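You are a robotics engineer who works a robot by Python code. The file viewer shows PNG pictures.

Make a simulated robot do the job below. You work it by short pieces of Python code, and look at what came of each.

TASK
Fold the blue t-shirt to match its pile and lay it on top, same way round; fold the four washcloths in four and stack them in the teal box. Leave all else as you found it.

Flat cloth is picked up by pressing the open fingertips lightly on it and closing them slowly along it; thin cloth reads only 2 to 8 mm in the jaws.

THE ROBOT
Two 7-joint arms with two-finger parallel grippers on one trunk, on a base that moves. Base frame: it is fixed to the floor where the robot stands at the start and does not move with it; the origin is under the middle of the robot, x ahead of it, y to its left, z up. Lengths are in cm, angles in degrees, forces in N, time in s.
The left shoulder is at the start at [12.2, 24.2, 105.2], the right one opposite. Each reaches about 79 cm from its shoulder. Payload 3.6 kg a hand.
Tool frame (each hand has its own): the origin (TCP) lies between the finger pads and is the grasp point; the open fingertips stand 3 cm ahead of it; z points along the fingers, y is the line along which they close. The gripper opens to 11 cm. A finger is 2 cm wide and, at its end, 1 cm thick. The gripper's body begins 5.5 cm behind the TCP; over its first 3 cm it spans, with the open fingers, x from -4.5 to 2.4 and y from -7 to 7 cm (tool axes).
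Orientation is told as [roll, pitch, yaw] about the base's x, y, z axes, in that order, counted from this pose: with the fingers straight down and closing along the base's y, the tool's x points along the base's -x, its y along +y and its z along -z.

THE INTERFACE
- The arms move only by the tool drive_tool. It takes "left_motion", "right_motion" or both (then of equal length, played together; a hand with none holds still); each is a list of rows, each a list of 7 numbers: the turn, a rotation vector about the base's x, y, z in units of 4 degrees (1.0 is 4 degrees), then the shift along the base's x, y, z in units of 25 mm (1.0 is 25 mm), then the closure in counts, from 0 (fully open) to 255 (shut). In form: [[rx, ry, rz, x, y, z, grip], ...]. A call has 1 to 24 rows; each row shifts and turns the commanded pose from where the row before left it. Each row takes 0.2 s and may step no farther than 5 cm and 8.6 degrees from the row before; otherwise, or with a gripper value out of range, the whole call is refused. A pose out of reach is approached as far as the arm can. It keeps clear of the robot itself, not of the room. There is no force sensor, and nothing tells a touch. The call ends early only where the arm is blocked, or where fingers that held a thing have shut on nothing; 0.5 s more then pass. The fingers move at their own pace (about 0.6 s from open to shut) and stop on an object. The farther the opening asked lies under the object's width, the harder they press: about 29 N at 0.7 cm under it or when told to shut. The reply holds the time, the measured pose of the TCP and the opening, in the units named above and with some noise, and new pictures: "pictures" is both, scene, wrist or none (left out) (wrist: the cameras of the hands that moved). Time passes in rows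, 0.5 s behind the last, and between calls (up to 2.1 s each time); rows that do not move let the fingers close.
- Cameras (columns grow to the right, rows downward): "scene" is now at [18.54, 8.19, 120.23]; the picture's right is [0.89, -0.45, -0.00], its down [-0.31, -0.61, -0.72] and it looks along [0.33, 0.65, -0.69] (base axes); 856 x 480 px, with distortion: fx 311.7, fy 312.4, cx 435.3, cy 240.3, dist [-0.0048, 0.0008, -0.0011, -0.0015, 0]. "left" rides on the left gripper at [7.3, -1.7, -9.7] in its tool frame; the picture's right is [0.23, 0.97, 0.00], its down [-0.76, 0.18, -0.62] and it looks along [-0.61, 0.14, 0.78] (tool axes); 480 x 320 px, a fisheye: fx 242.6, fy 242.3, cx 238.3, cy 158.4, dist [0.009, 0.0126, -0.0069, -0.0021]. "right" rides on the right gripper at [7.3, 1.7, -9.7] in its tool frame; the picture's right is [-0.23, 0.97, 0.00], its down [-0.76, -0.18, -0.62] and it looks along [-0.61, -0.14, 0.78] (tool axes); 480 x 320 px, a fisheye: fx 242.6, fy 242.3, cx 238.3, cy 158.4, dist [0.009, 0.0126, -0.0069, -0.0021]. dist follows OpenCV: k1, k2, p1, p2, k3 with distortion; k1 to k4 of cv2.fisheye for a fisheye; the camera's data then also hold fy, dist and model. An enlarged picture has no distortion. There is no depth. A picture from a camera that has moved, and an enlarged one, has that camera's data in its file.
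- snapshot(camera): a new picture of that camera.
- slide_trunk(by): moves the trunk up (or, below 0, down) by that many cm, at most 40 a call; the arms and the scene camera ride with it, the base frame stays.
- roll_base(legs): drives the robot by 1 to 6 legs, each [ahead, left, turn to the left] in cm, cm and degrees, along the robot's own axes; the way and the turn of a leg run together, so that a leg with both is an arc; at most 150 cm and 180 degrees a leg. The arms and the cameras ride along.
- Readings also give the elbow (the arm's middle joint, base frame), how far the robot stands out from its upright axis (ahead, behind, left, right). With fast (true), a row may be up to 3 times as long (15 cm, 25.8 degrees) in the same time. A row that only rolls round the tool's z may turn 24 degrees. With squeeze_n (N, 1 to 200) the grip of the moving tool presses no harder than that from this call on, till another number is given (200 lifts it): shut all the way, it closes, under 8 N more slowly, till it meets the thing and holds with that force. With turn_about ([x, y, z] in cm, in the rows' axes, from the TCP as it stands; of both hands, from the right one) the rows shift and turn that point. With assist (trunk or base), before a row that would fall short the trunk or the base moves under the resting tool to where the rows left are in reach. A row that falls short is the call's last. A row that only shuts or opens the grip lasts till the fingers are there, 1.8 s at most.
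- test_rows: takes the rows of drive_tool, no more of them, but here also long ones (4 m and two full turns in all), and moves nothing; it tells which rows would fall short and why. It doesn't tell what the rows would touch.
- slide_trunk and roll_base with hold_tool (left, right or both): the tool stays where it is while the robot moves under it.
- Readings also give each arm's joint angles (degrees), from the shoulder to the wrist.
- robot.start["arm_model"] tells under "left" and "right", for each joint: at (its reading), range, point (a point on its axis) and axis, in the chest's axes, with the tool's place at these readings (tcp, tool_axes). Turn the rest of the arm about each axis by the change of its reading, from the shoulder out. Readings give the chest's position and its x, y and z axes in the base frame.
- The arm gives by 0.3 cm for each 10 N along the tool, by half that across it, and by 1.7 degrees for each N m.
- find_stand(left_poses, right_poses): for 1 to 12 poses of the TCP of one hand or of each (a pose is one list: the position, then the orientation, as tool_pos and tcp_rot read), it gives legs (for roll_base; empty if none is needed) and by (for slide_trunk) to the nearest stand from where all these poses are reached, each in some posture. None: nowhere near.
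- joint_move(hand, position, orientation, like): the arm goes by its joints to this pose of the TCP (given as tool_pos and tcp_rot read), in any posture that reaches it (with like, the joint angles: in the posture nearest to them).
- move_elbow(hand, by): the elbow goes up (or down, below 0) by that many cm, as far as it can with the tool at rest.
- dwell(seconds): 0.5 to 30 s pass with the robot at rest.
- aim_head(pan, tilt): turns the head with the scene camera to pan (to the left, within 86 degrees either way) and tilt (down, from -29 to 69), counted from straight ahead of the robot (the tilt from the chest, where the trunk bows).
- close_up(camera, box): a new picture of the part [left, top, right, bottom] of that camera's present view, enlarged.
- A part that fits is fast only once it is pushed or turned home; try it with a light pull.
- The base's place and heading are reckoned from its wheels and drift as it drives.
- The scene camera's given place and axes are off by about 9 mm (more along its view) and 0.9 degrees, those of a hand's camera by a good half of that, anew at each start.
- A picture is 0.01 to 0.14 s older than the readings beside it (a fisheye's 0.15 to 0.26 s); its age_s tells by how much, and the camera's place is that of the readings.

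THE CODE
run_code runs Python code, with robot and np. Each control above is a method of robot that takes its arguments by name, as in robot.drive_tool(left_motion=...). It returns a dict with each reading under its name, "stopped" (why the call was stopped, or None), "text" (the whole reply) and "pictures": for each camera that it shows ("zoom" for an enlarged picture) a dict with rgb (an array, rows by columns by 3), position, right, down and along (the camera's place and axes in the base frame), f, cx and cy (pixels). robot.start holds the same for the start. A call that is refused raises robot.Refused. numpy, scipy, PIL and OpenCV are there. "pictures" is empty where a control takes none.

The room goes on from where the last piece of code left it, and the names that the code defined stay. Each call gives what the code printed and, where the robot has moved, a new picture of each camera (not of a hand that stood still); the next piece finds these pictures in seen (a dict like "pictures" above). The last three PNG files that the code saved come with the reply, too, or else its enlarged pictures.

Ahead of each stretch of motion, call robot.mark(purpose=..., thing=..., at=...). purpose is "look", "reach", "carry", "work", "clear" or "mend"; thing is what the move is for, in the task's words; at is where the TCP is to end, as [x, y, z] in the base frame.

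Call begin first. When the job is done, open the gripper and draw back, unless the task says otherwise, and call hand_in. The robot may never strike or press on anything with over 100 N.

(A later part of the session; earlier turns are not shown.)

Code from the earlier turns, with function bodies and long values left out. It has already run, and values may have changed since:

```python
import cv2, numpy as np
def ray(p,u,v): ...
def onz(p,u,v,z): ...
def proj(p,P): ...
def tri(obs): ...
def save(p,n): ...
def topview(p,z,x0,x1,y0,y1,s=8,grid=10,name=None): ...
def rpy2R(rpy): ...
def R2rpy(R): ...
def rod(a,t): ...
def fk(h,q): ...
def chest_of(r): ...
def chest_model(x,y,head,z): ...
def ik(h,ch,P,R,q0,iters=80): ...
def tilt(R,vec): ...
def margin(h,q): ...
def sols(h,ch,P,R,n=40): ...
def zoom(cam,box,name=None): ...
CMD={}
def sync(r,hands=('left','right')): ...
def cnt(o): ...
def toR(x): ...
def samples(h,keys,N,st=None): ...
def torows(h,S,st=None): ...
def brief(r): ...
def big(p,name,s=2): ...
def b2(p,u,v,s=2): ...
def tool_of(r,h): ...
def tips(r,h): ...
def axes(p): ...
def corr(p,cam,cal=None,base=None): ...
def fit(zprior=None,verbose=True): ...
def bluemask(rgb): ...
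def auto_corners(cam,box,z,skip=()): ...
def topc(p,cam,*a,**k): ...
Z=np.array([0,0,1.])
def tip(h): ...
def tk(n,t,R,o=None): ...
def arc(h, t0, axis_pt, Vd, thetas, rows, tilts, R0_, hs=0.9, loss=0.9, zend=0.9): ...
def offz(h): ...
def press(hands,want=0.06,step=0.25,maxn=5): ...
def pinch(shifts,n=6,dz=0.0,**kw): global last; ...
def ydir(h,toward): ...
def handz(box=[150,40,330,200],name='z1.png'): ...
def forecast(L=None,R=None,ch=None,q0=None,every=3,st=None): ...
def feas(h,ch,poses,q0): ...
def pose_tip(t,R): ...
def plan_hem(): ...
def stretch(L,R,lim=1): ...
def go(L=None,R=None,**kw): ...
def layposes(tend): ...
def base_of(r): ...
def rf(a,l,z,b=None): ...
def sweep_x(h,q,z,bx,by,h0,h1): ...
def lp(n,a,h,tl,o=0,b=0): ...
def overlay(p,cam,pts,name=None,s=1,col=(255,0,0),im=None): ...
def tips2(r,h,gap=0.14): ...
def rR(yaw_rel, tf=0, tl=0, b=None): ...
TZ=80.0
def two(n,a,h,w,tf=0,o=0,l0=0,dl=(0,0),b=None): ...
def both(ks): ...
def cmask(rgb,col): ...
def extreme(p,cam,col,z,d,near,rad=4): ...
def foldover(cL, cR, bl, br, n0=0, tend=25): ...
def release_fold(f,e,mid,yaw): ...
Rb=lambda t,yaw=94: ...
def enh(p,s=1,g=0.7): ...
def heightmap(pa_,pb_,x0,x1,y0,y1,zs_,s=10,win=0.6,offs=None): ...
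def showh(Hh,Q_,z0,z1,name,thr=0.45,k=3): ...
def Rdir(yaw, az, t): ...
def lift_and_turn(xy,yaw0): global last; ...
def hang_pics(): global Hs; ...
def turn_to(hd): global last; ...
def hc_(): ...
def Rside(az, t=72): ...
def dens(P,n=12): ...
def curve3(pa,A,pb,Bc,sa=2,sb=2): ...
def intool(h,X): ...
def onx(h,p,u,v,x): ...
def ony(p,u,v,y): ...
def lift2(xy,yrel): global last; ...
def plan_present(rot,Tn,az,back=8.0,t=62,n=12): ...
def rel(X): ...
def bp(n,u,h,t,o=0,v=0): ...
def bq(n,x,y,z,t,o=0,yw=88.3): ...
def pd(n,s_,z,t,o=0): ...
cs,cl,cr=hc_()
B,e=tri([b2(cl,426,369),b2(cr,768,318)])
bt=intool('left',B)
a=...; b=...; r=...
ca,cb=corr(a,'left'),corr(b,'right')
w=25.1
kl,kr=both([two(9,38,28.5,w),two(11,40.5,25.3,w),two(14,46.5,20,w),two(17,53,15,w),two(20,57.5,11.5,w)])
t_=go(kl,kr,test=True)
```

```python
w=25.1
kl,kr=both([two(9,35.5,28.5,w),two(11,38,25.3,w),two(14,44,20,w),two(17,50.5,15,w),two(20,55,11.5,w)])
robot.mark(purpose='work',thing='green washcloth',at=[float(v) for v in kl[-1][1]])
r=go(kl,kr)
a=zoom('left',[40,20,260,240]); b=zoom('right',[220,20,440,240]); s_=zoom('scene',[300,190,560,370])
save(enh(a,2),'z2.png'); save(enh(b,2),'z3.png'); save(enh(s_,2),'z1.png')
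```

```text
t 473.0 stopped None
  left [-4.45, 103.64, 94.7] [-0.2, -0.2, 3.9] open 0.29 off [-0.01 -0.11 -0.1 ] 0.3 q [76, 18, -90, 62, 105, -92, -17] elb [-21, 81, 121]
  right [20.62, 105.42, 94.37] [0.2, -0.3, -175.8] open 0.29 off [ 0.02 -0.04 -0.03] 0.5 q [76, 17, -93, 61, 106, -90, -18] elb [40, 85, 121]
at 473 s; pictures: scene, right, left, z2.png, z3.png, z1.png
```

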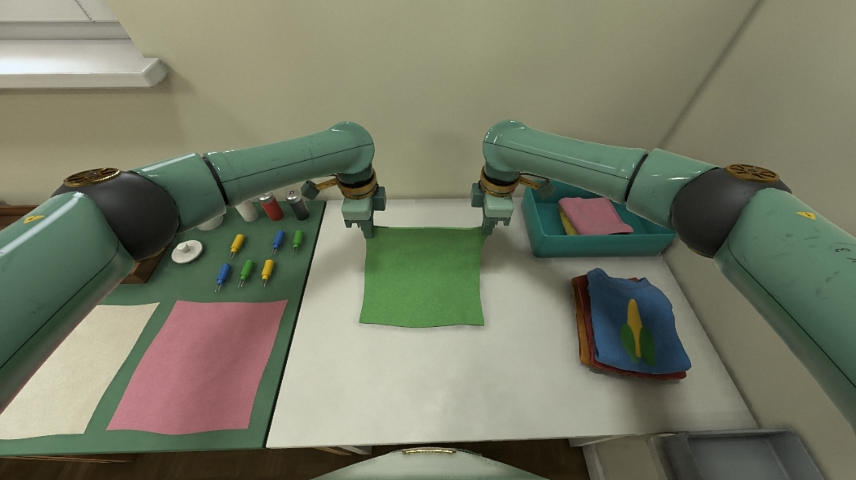

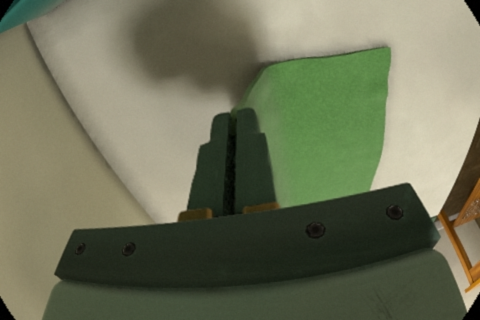

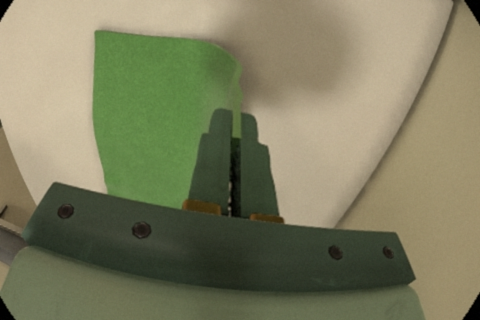

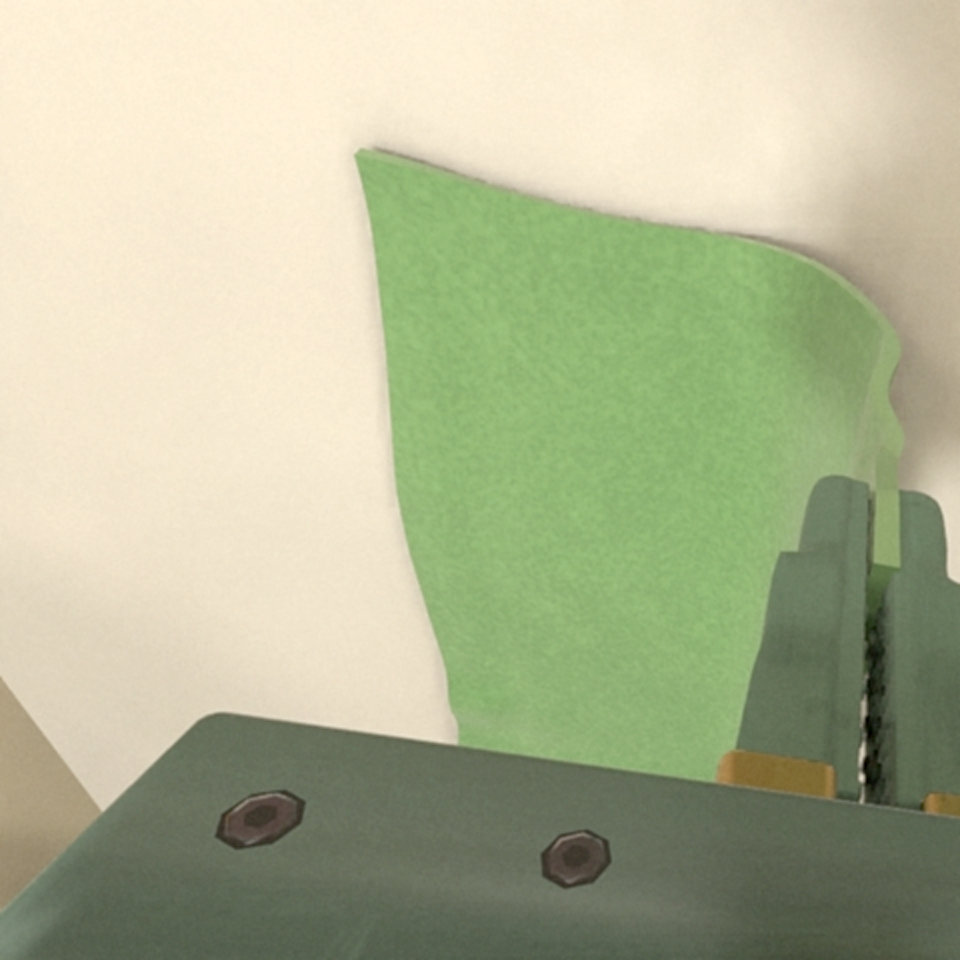

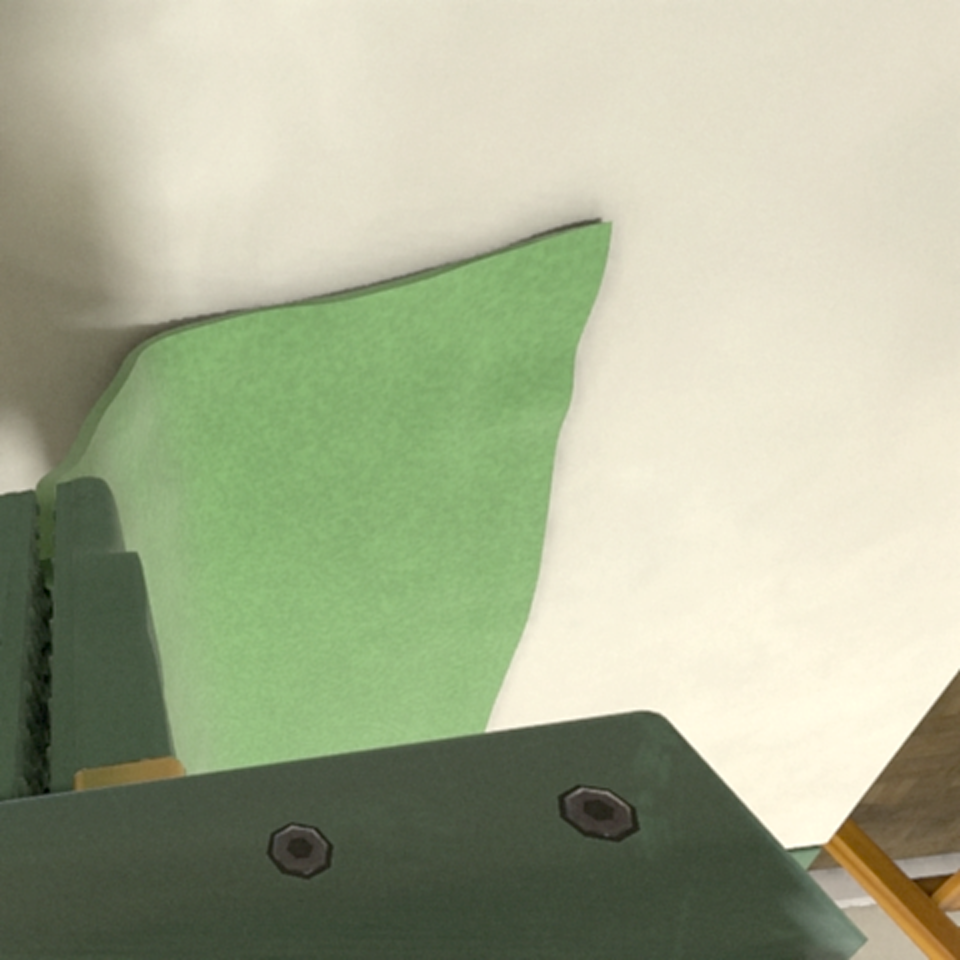

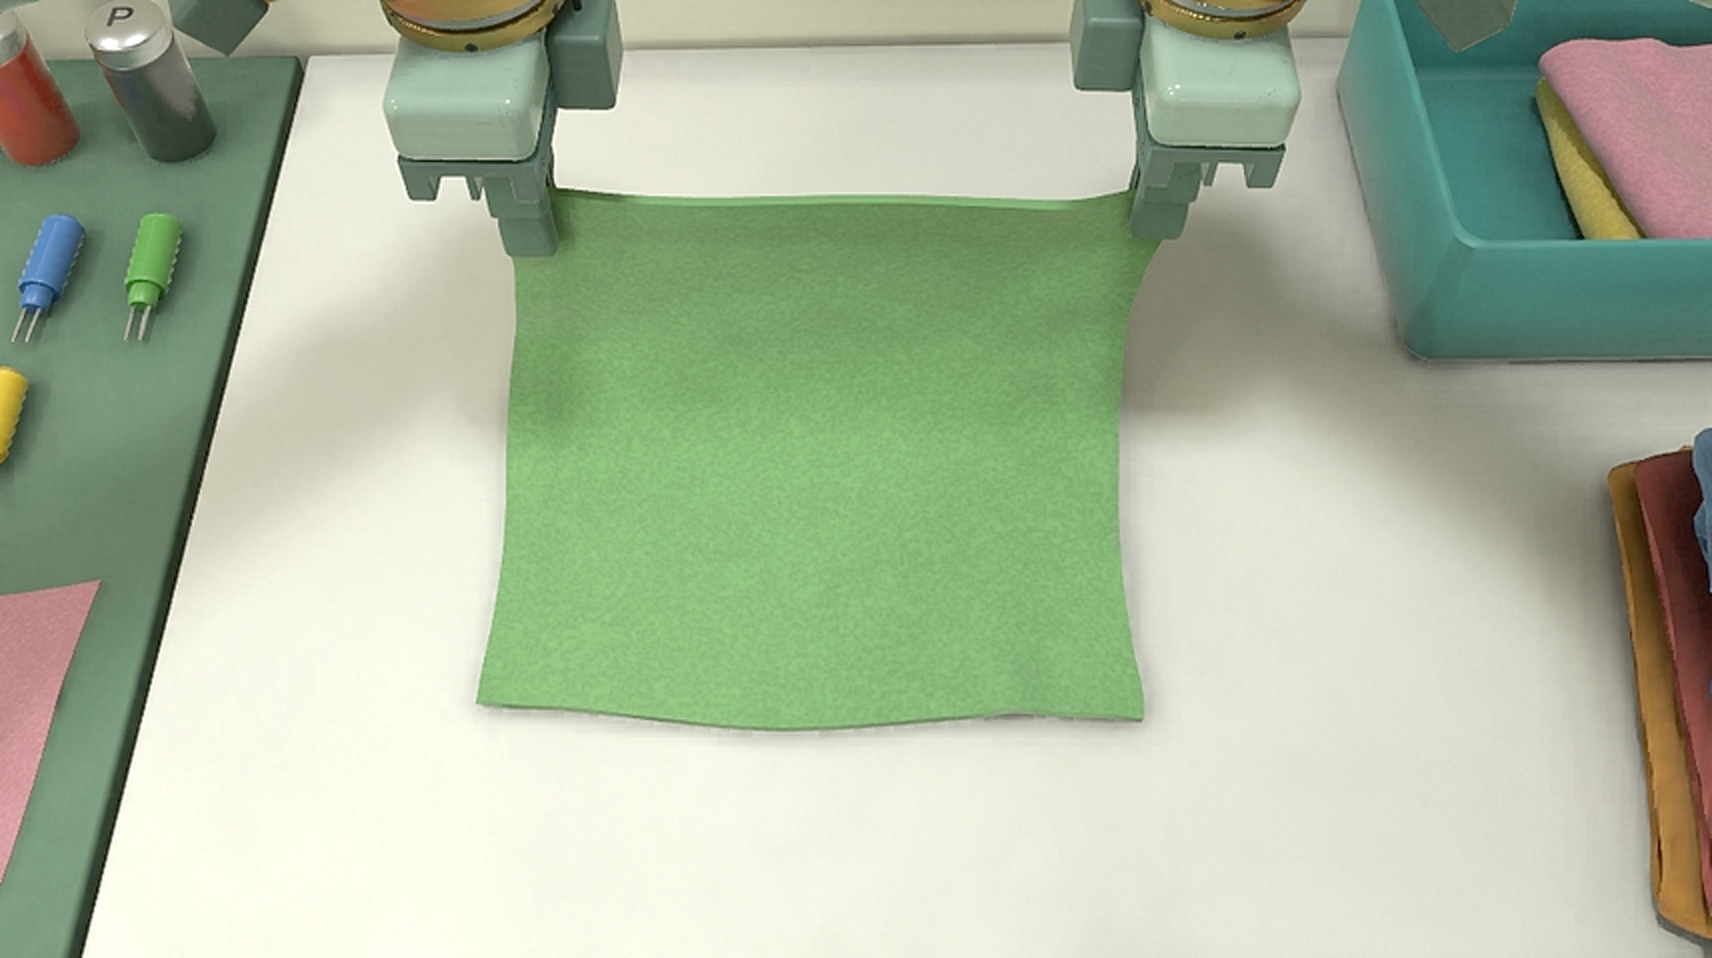

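```python
ca,cb,cs=corr(a,'left'),corr(b,'right'),corr(s_,'scene')
cL2=onz(*b2(ca,356,154),80.6); cR2=onz(*b2(cb,611,223),80.2)
print(cL2,cR2,np.linalg.norm((cL2-cR2)[:2]),'scene',onz(*b2(cs,478,703),80.35),onz(*b2(cs,1143,717),80.35),'mid',onz(*b2(cs,790,728),80.35))
def foldback(cL,cR,bl,br,tend=25):
    e=(cL-cR); e[2]=0; e/=np.linalg.norm(e); fw=np.cross(e,Z); yaw=np.degrees(np.arctan2(fw[1],fw[0])); f=-fw; out=[]
    for h,c,(sd,dp),sg,z0 in (('left',cL,bl,-1,TZ+0.3),('right',cR,br,1,TZ-0.1)):
        end=c+sg*sd*e-dp*f; end[2]=z0; t0=tip(h); lat0=(t0-end)@e; ks=[]; print(h,'start back',-(t0-end)@f,'lat',lat0)
        for n,back,hh,s in ((3,11.5,11.3,0.3),(6,5.2,8.2,0.65),(8,1.8,4.4,0.9),(11,0,1.5,1)):
            ks.append(tk(n,end-back*f+hh*Z+lat0*(1-s)*e,tilt(rpy2R([0,0,yaw+sg*90]),-e*tend*s),0))
        out.append(ks)
    return out[0],out[1],f,e,yaw
kl,kr,fF,fE,yawS=foldback(cL2,cR2,(0.85,2.2),(0.8,2.1)); print(yawS,np.linalg.norm((kl[-1][1]-kr[-1][1])[:2]))
q=forecast(kl,kr,every=4)
t_=go(kl,kr,test=True); print(t_['text'][:200])
```

```text
[-5.53 88.19 80.6 ] [21.16 88.81 80.2 ] 26.701425479933715 scene [-5.73 88.05 80.35] [21.04 89.14 80.35] mid [ 6.93 87.8  80.35]
left start back 13.332053641105245 lat -0.6052250807577901
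right start back 14.554568302562854 lat -0.6286866560993752
91.33678045266124 25.051625068579327
left 4 [ 74  28 -94  86  88 -84  -5] err 0.0 elbow [-26.  79. 120.]
left 8 [  63   35 -101  105   55  -79   16] err 0.0 elbow [-30.  74. 116.]
left 11 [  58   35 -102  105   46  -78   20] err 0.0 elbow [-29.  73. 114.]
left elbow max x -21.7 min z 113.9
right 4 [ 76  26 -99  88  88 -83   5] err 0.0 elbow [ 45.  84. 121.]
right 8 [  66   29 -107  105   57  -83   31] err 0.0 elbow [ 47.  82. 116.]
right 11 [  61   28 -109  103   48  -83   35] err 0.0 elbow [ 46.  80. 114.]
right elbow max x 47.0 min z 114.1
left max step 2.89 max turn 3.3
right max step 2.89 max turn 3.3
every row is in reach
every row is in reach
at 473 s; pictures: scene
```

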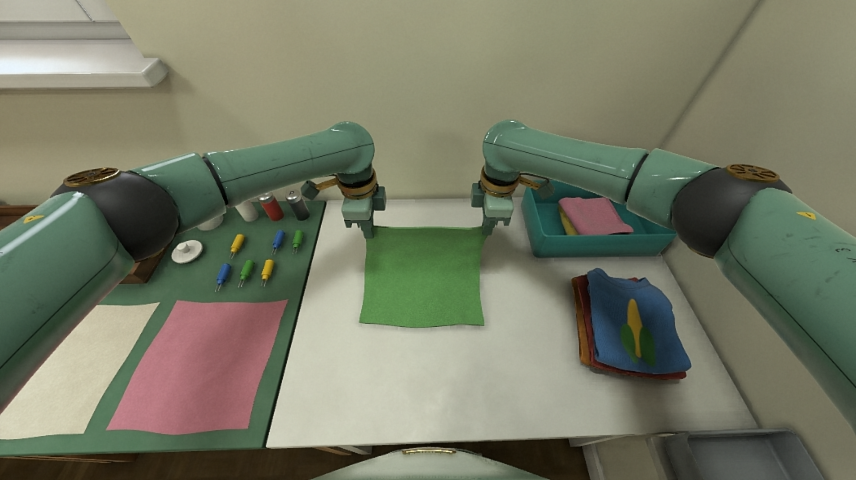

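```python
robot.mark(purpose='work',thing='green washcloth',at=[float(v) for v in kl[-1][1]])
r=go(kl,kr)
a=zoom('left',[130,30,350,230]); b=zoom('right',[130,30,350,230]); s_=zoom('scene',[320,230,530,370])
save(enh(a,2),'z2.png'); save(enh(b,2),'z3.png'); save(enh(s_,2),'z1.png')
```

```text
t 476.0 stopped None
  left [-4.76, 89.05, 84.48] [24.6, 0.0, 1.3] open 0.29 off [-0.05 -0.09 -0.04] 0.4 q [57, 36, -101, 105, 46, -78, 19] elb [-30, 72, 114]
  right [20.3, 89.56, 84.17] [-24.8, -0.4, -178.7] open 0.29 off [-0.04 -0.06  0.05] 0.4 q [60, 29, -107, 104, 48, -83, 34] elb [47, 80, 114]
at 476 s; pictures: scene, right, left, z2.png, z3.png, z1.png
```

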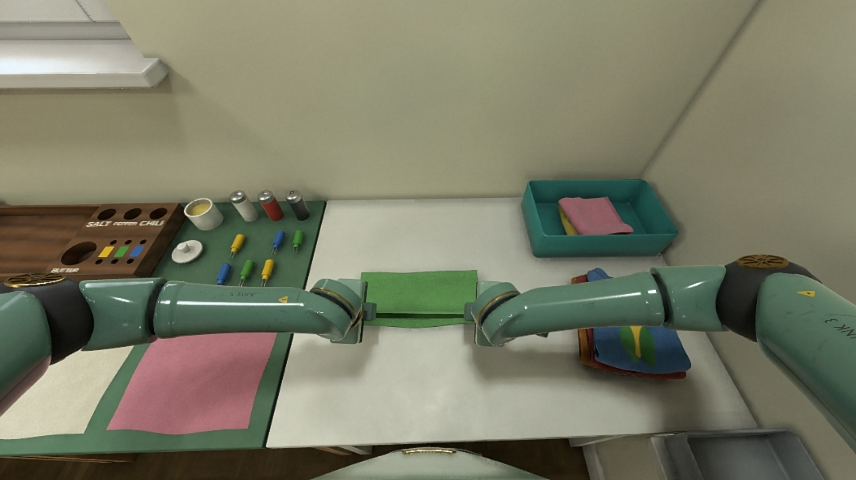

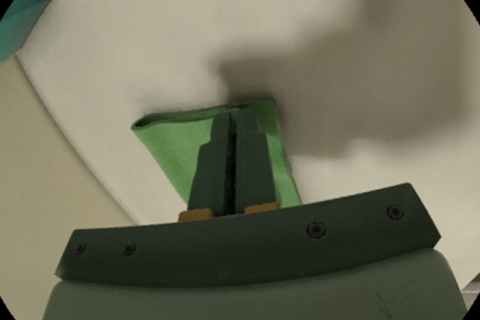

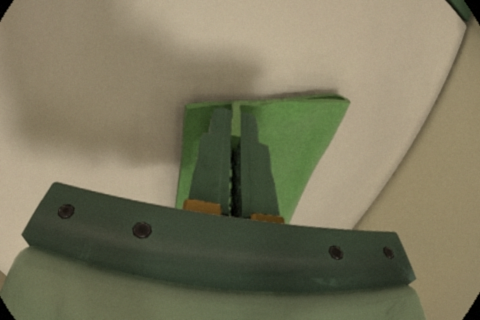

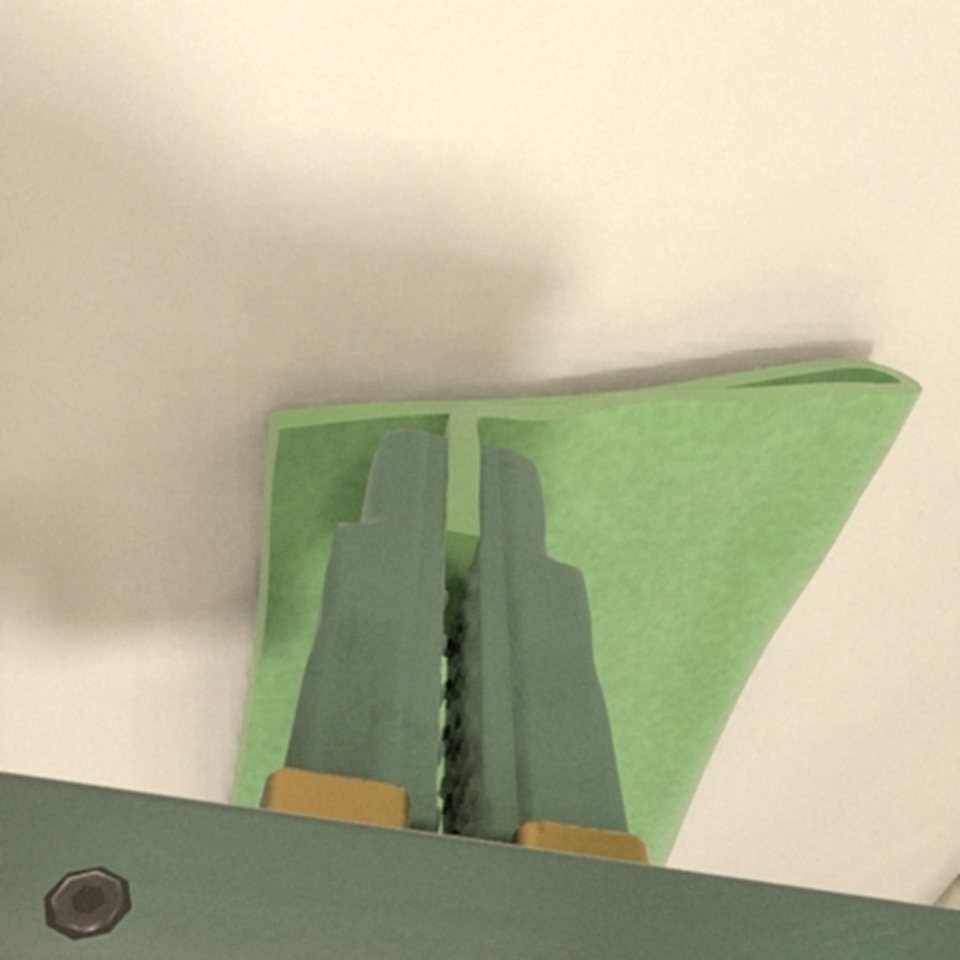

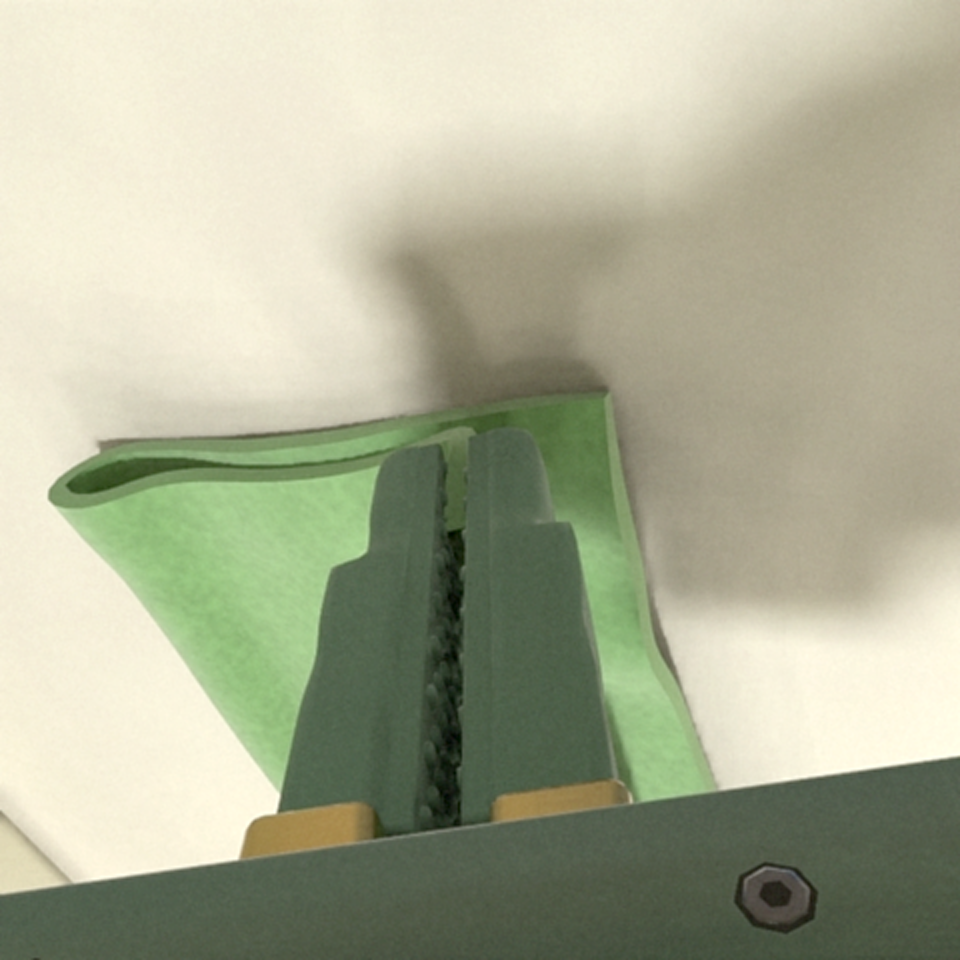

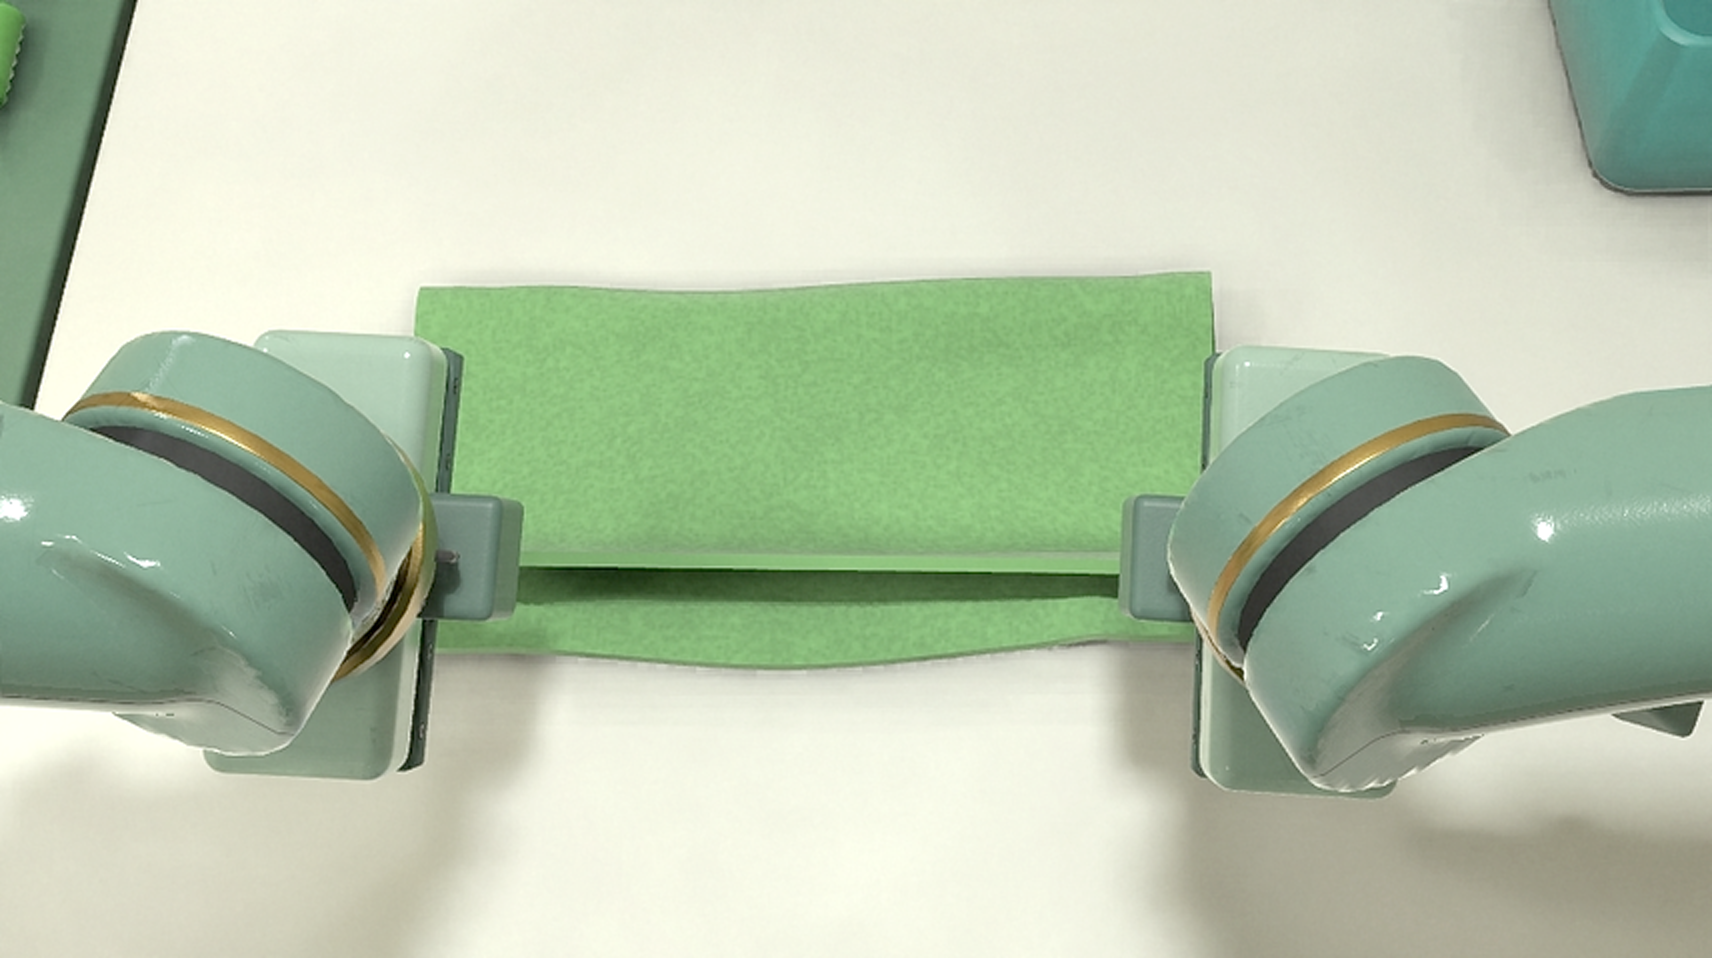

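```python
def release_back(f,e):
    tl_,tr_=tip('left'),tip('right'); RL1,RR1=CMD['left']['R'],CMD['right']['R']
    kl=[tk(2,tl_+0.3*f+0.3*Z,RL1,2.2),tk(5,tl_+1.0*f+3.0*e+1.0*Z,tilt(RL1,e*8),2.8),tk(8,tl_-0.5*f+6*e+7*Z,rR(-75),4.0)]
    kr=[tk(2,tr_+0.3*f+0.3*Z,RR1,2.2),tk(5,tr_+1.0*f-3.0*e+1.0*Z,tilt(RR1,e*8),2.8),tk(8,tr_-0.5*f-3.5*e+6*Z,rR(72),4.0)]
    return kl,kr
kl,kr=release_back(fF,fE); fw=-fF
eR=cR2+5.5*fw; eR[2]=TZ
Rp=tilt(rpy2R([0,0,yawS]),fw*10)
kr.append(tk(17,eR+1.0*fE+6.0*Z,Rp,6.0)); kl.append(tk(17,rf(37,32,98),rR(-30),6.0))
q=forecast(kl,kr,every=4)
t_=go(kl,kr,test=True); print(t_['text'][:200])
if 'short' not in t_['text']:
    robot.mark(purpose='reach',thing='green washcloth',at=[float(v) for v in kr[-1][1]])
    r=go(kl,kr)
    b=zoom('right',[100,10,380,230]); s_=zoom('scene',[320,230,530,370])
    save(enh(b,2),'z3.png'); save(enh(s_,2),'z1.png')
```

```text
left 4 [  59   39 -101  106   53  -77   15] err 0.0 elbow [-31.  72. 115.]
left 8 [ 71  42 -97 100  94 -86  12] err 0.0 elbow [-32.  74. 120.]
left 12 [ 77  56 -96 111 101 -90  33] err 0.0 elbow [-38.  70. 124.]
left 16 [ 81  69 -96 119 104 -92  46] err 0.0 elbow [-41.  64. 127.]
left 17 [ 81  70 -96 120 105 -92  49] err 0.0 elbow [-41.  64. 127.]
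left elbow max x -29.5 min z 113.6
right 4 [  62   32 -107  106   54  -82   30] err 0.0 elbow [ 49.  80. 115.]
right 8 [  72   34 -101  100   92  -84   24] err 0.0 elbow [ 49.  82. 120.]
right 12 [ 71  32 -99  93  95 -79  52] err 0.0 elbow [ 48.  82. 119.]
right 16 [ 69  31 -97  90  93 -73  81] err 0.0 elbow [ 48.  82. 118.]
right 17 [ 69  31 -97  90  92 -73  86] err 0.0 elbow [ 48.  82. 118.]
right elbow max x 49.5 min z 113.7
left max step 2.46 max turn 7.4
right max step 2.21 max turn 8.3
every row is in reach
every row is in reach
t 480.4 stopped None
  left [-22.74, 84.34, 100.99] [-0.1, -0.3, 63.9] open 5.98 off [-0.12 -0.13 -0.01] 0.3 q [80, 70, -95, 120, 104, -92, 48] elb [-41, 63, 127]
  right [20.53, 94.3, 88.93] [10.0, -0.2, 91.3] open 5.98 off [-0.02  0.   -0.02] 0.2 q [69, 31, -98, 91, 92, -72, 86] elb [48, 82, 118]
at 480 s; pictures: scene, right, left, z3.png, z1.png
```

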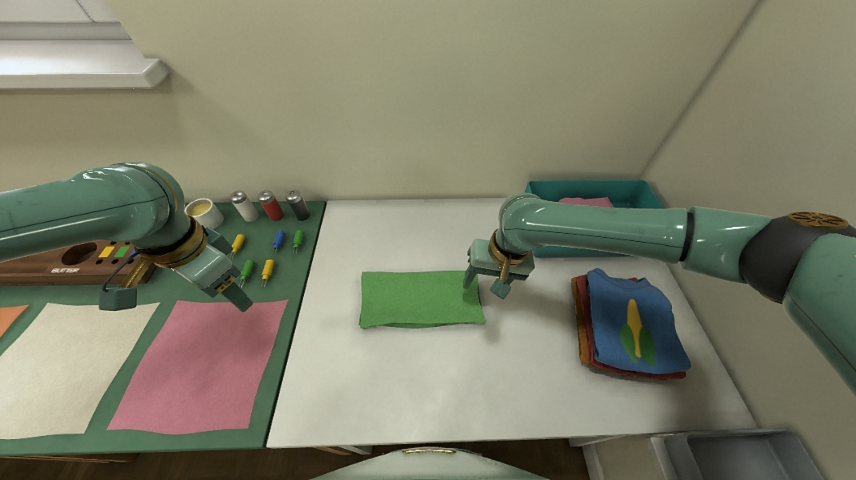

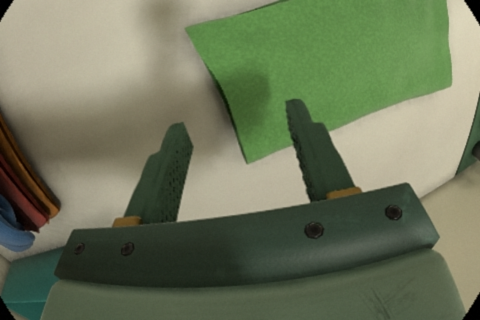

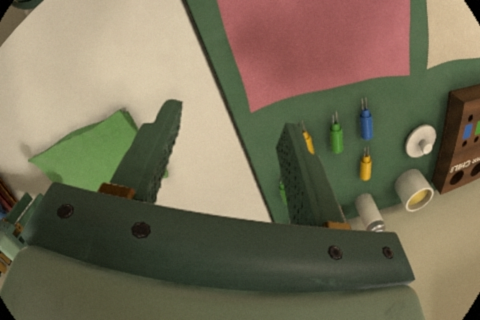

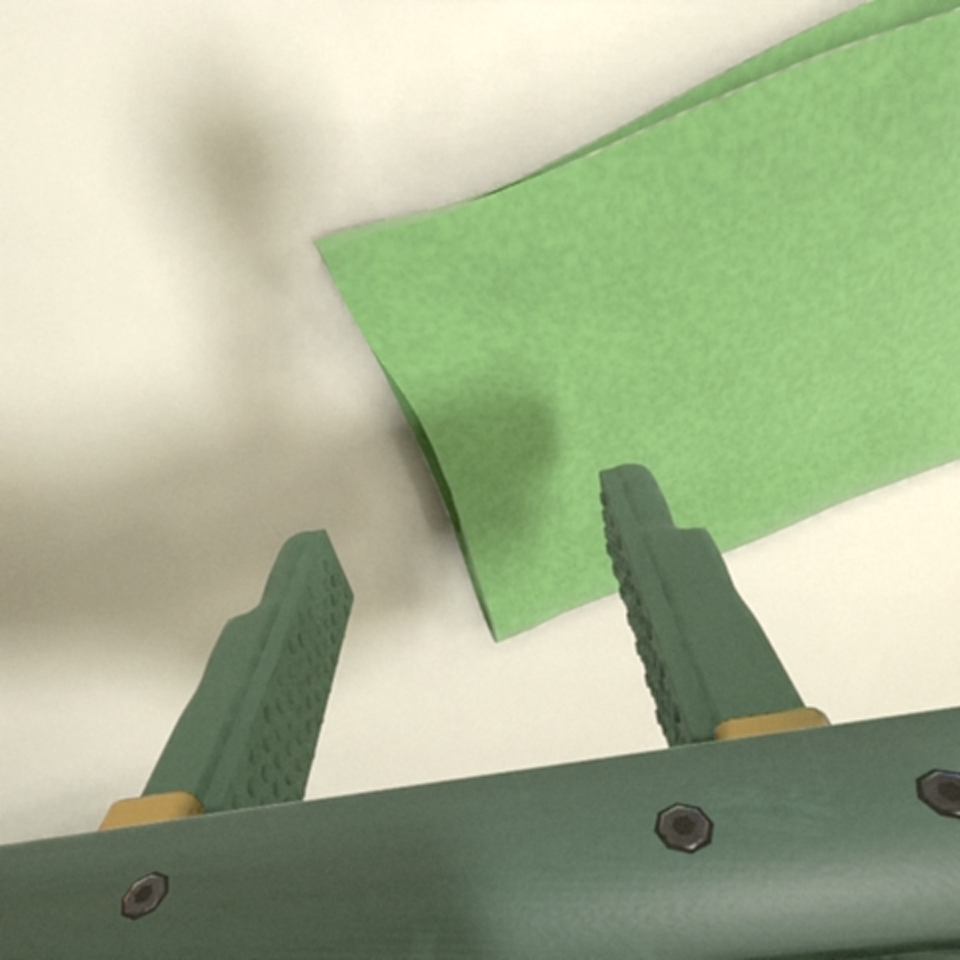

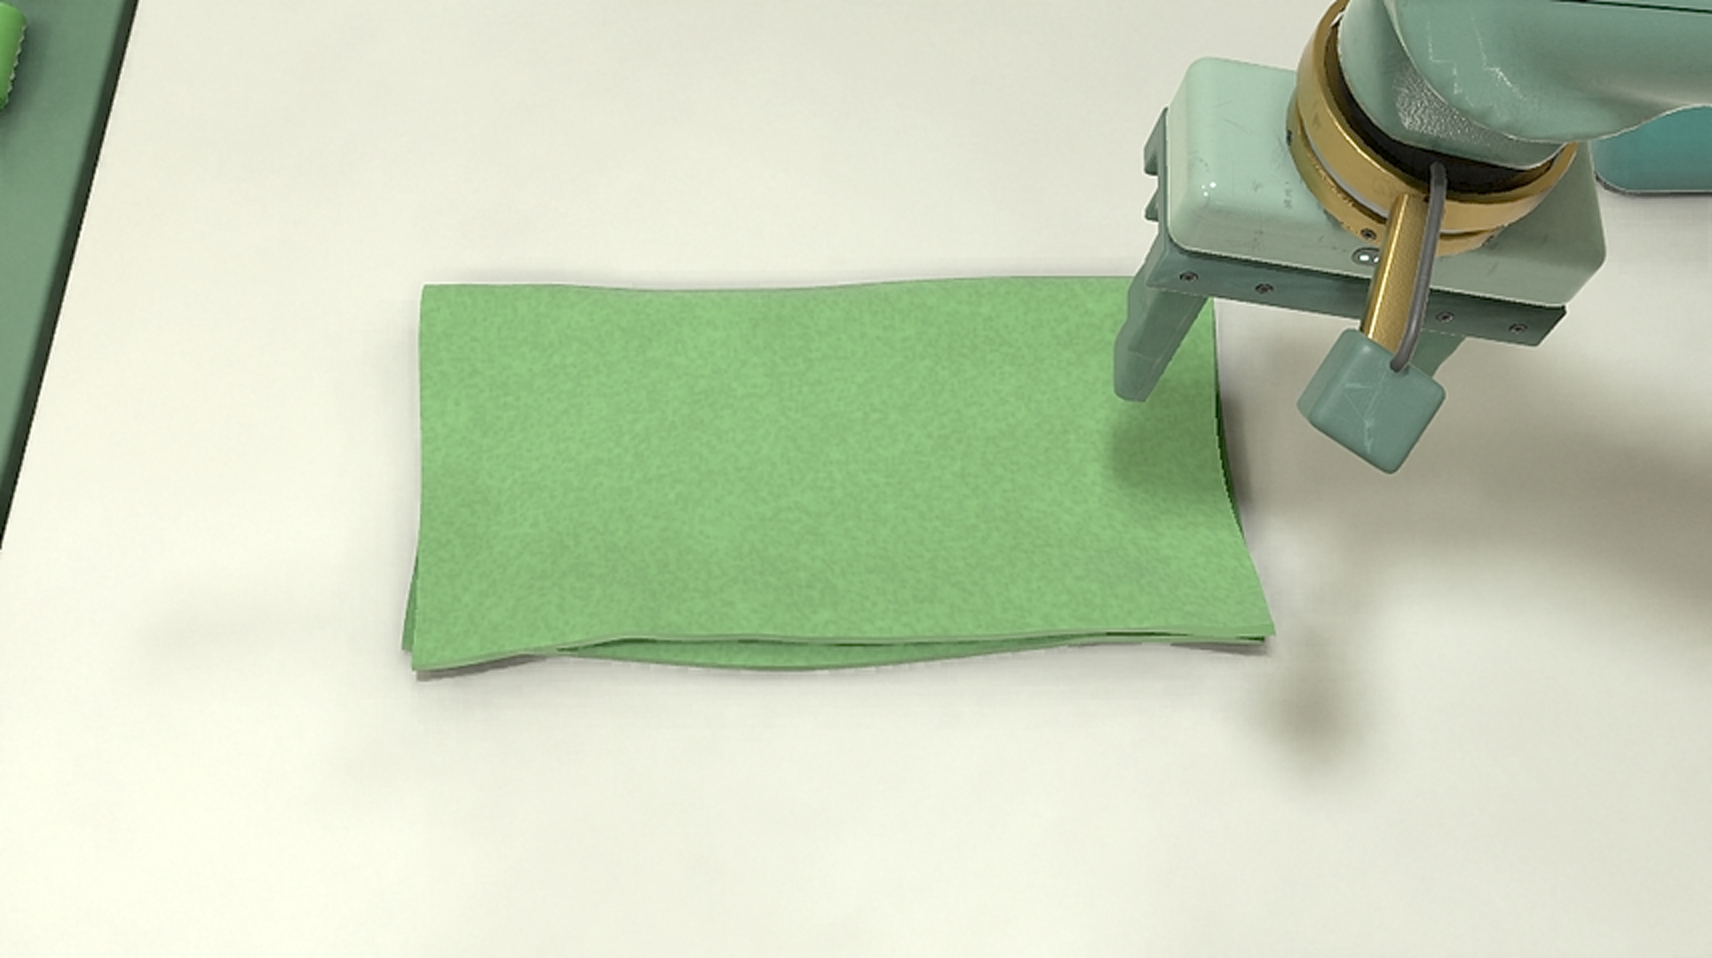

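```python
cb,cs=corr(b,'right'),corr(s_,'scene')
for nm,uv,z in (('near R',(315,242),80.7),('far R',(497,641),80.9),('edge top 1',(385,370),80.6),('edge top 2',(420,418),80.6),('edge bot',(412,432),80.2),('edge top3',(447,478),80.9),('edge bot3',(445,505),80.2)):
    print(nm,np.round(onz(*b2(cb,*uv),z),2))
for nm,uv,z in (('near R',(1274,633),80.8),('near R bot',(1267,641),80.3),('near L top',(414,667),80.6),('near L bot',(403,648),80.3),('far L',(423,286),81.2),('mid L',(421,480),80.7),('mid R',(1232,505),80.7),('far R',(1212,280),81.2)):
    print('scene',nm,np.round(onz(*b2(cs,*uv),z),2))
cr=corr(seen['right'],'right')
for uv in ((451,87),(449,40),(447,5)): print(uv,np.round(onz(cr,*uv,80.7),2))
```

```text
near R [21.62 88.55 80.7 ]
far R [ 19.89 102.06  80.9 ]
edge top 1 [20.92 91.83 80.6 ]
edge top 2 [20.37 93.36 80.6 ]
edge bot [20.71 93.85 80.2 ]
edge top3 [20.08 95.24 80.9 ]
edge bot3 [20.36 96.47 80.2 ]
scene near R [21.46 89.52 80.8 ]
scene near R bot [21.3  89.46 80.3 ]
scene near L top [-5.15 86.83 80.6 ]
scene near L bot [-5.7  87.53 80.3 ]
scene far L [ -7.5  100.12  81.2 ]
scene mid L [-6.21 93.08 80.7 ]
scene mid R [20.27 93.86 80.7 ]
scene far R [ 19.73 102.09  81.2 ]
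(451, 87) [-7.49 99.48 80.7 ]
(449, 40) [-5.35 93.18 80.7 ]
(447, 5) [-4.51 89.14 80.7 ]
at 480 s; pictures: none, as the robot has not moved
```

```python
def endgrip(E,yaw,side,b,o,th,zin):
    # E: point on the end's edge; side=+1: the end is the right one; returns tip, R, unit vector to the outer finger
    fw_=np.array([np.cos(np.radians(yaw)),np.sin(np.radians(yaw)),0]); out=side*np.cross(fw_,Z)
    R=tilt(rpy2R([0,0,yaw]),fw_*th*side); u=R[:,1]*np.sign(R[:,1]@out)
    Pin=np.array(E,float)-b*out; Pin[2]=zin
    return Pin+o/2*u,R,u
tG,RG,uG=endgrip([20.45,94.2,0],95,1,4.3,5.1,8,80.55); print(tG,uG)
robot.mark(purpose='reach',thing='green washcloth',at=[float(v) for v in tG-3*RG[:,2]])
r=go(None,[tk(4,tG+1.0*Z,RG,5.1),tk(6,tG,RG,5.1)])
print(offz('right'))
b=zoom('right',[130,30,350,200]); save(enh(b,2),'z3.png')
```

```text
[18.68 94.05 80.2 ] [ 0.99  0.09 -0.14]
t 482.1 stopped None
  left [-22.73, 84.35, 100.97] [-0.1, -0.3, 63.8] open 5.98 off [-0.11 -0.12 -0.03] 0.3 q [80, 70, -95, 120, 104, -92, 48] elb [-41, 63, 127]
  right [19.05, 94.11, 83.17] [7.8, 0.2, 95.1] open 5.0 off [-0.05  0.03  0.  ] 0.3 q [64, 24, -99, 79, 88, -69, 78] elb [44, 82, 115]
0.00408720122345585
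at 482 s; pictures: scene, right, z3.png
```

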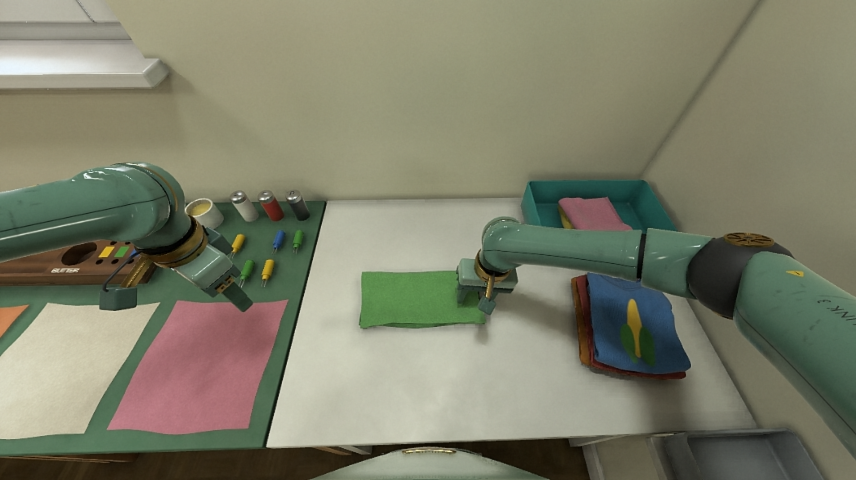

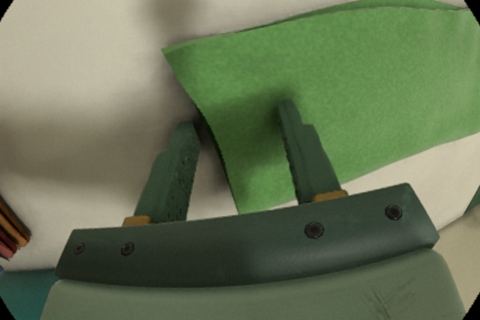

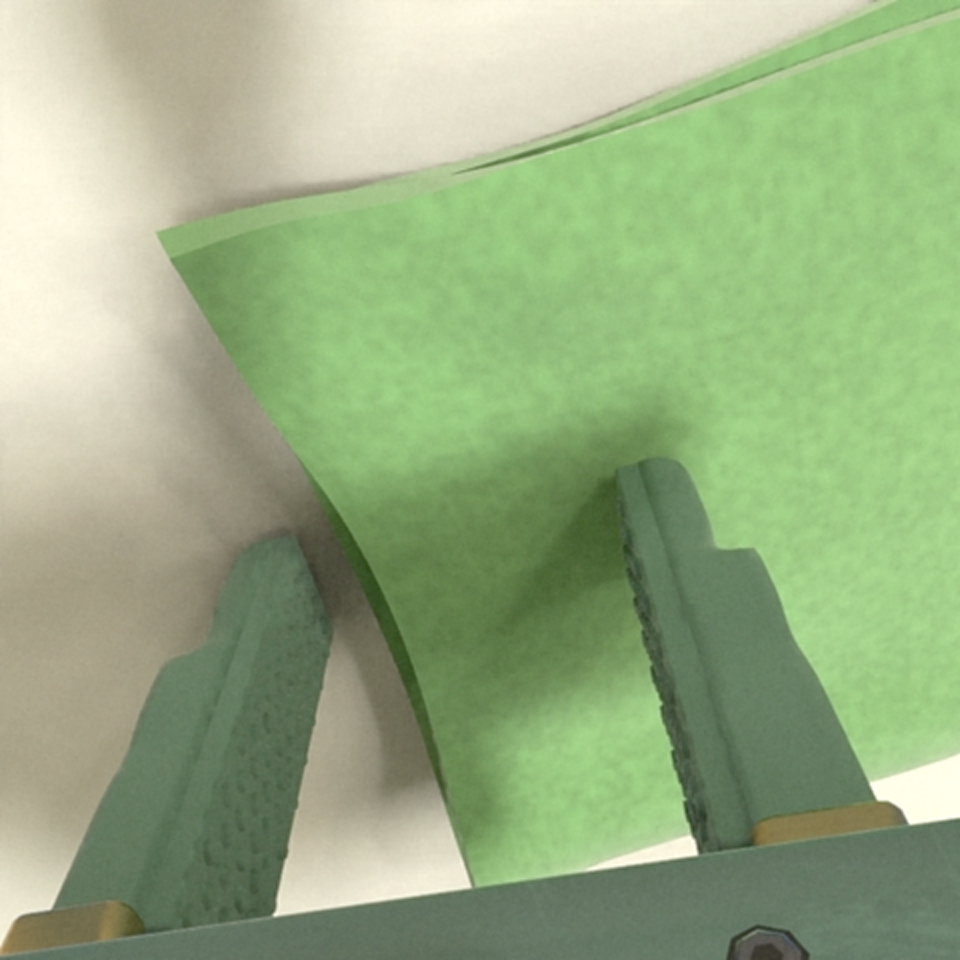

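```python
press(['right'],want=0.06,step=0.2,maxn=3)
r=pinch({'right':-uG*2.2},n=7,dz=-0.05)
b=zoom('right',[130,30,350,200]); save(enh(b,2),'z3.png')
s_=zoom('scene',[340,240,540,360]); save(enh(s_,2),'z1.png')
```

```text
press {'right': (np.float64(82.97), np.float64(0.14))}
t 484.4 stopped None
  left [-22.74, 84.34, 100.98] [-0.1, -0.3, 63.8] open 5.98 off [-0.12 -0.13 -0.02] 0.3 q [80, 70, -95, 120, 104, -92, 48] elb [-41, 63, 127]
  right [16.9, 93.83, 83.3] [8.1, -0.2, 95.0] open 0.85 off [-0.03 -0.06  0.08] 0.2 q [64, 21, -99, 78, 88, -69, 81] elb [43, 82, 115]
at 484 s; pictures: scene, right, z3.png, z1.png
```

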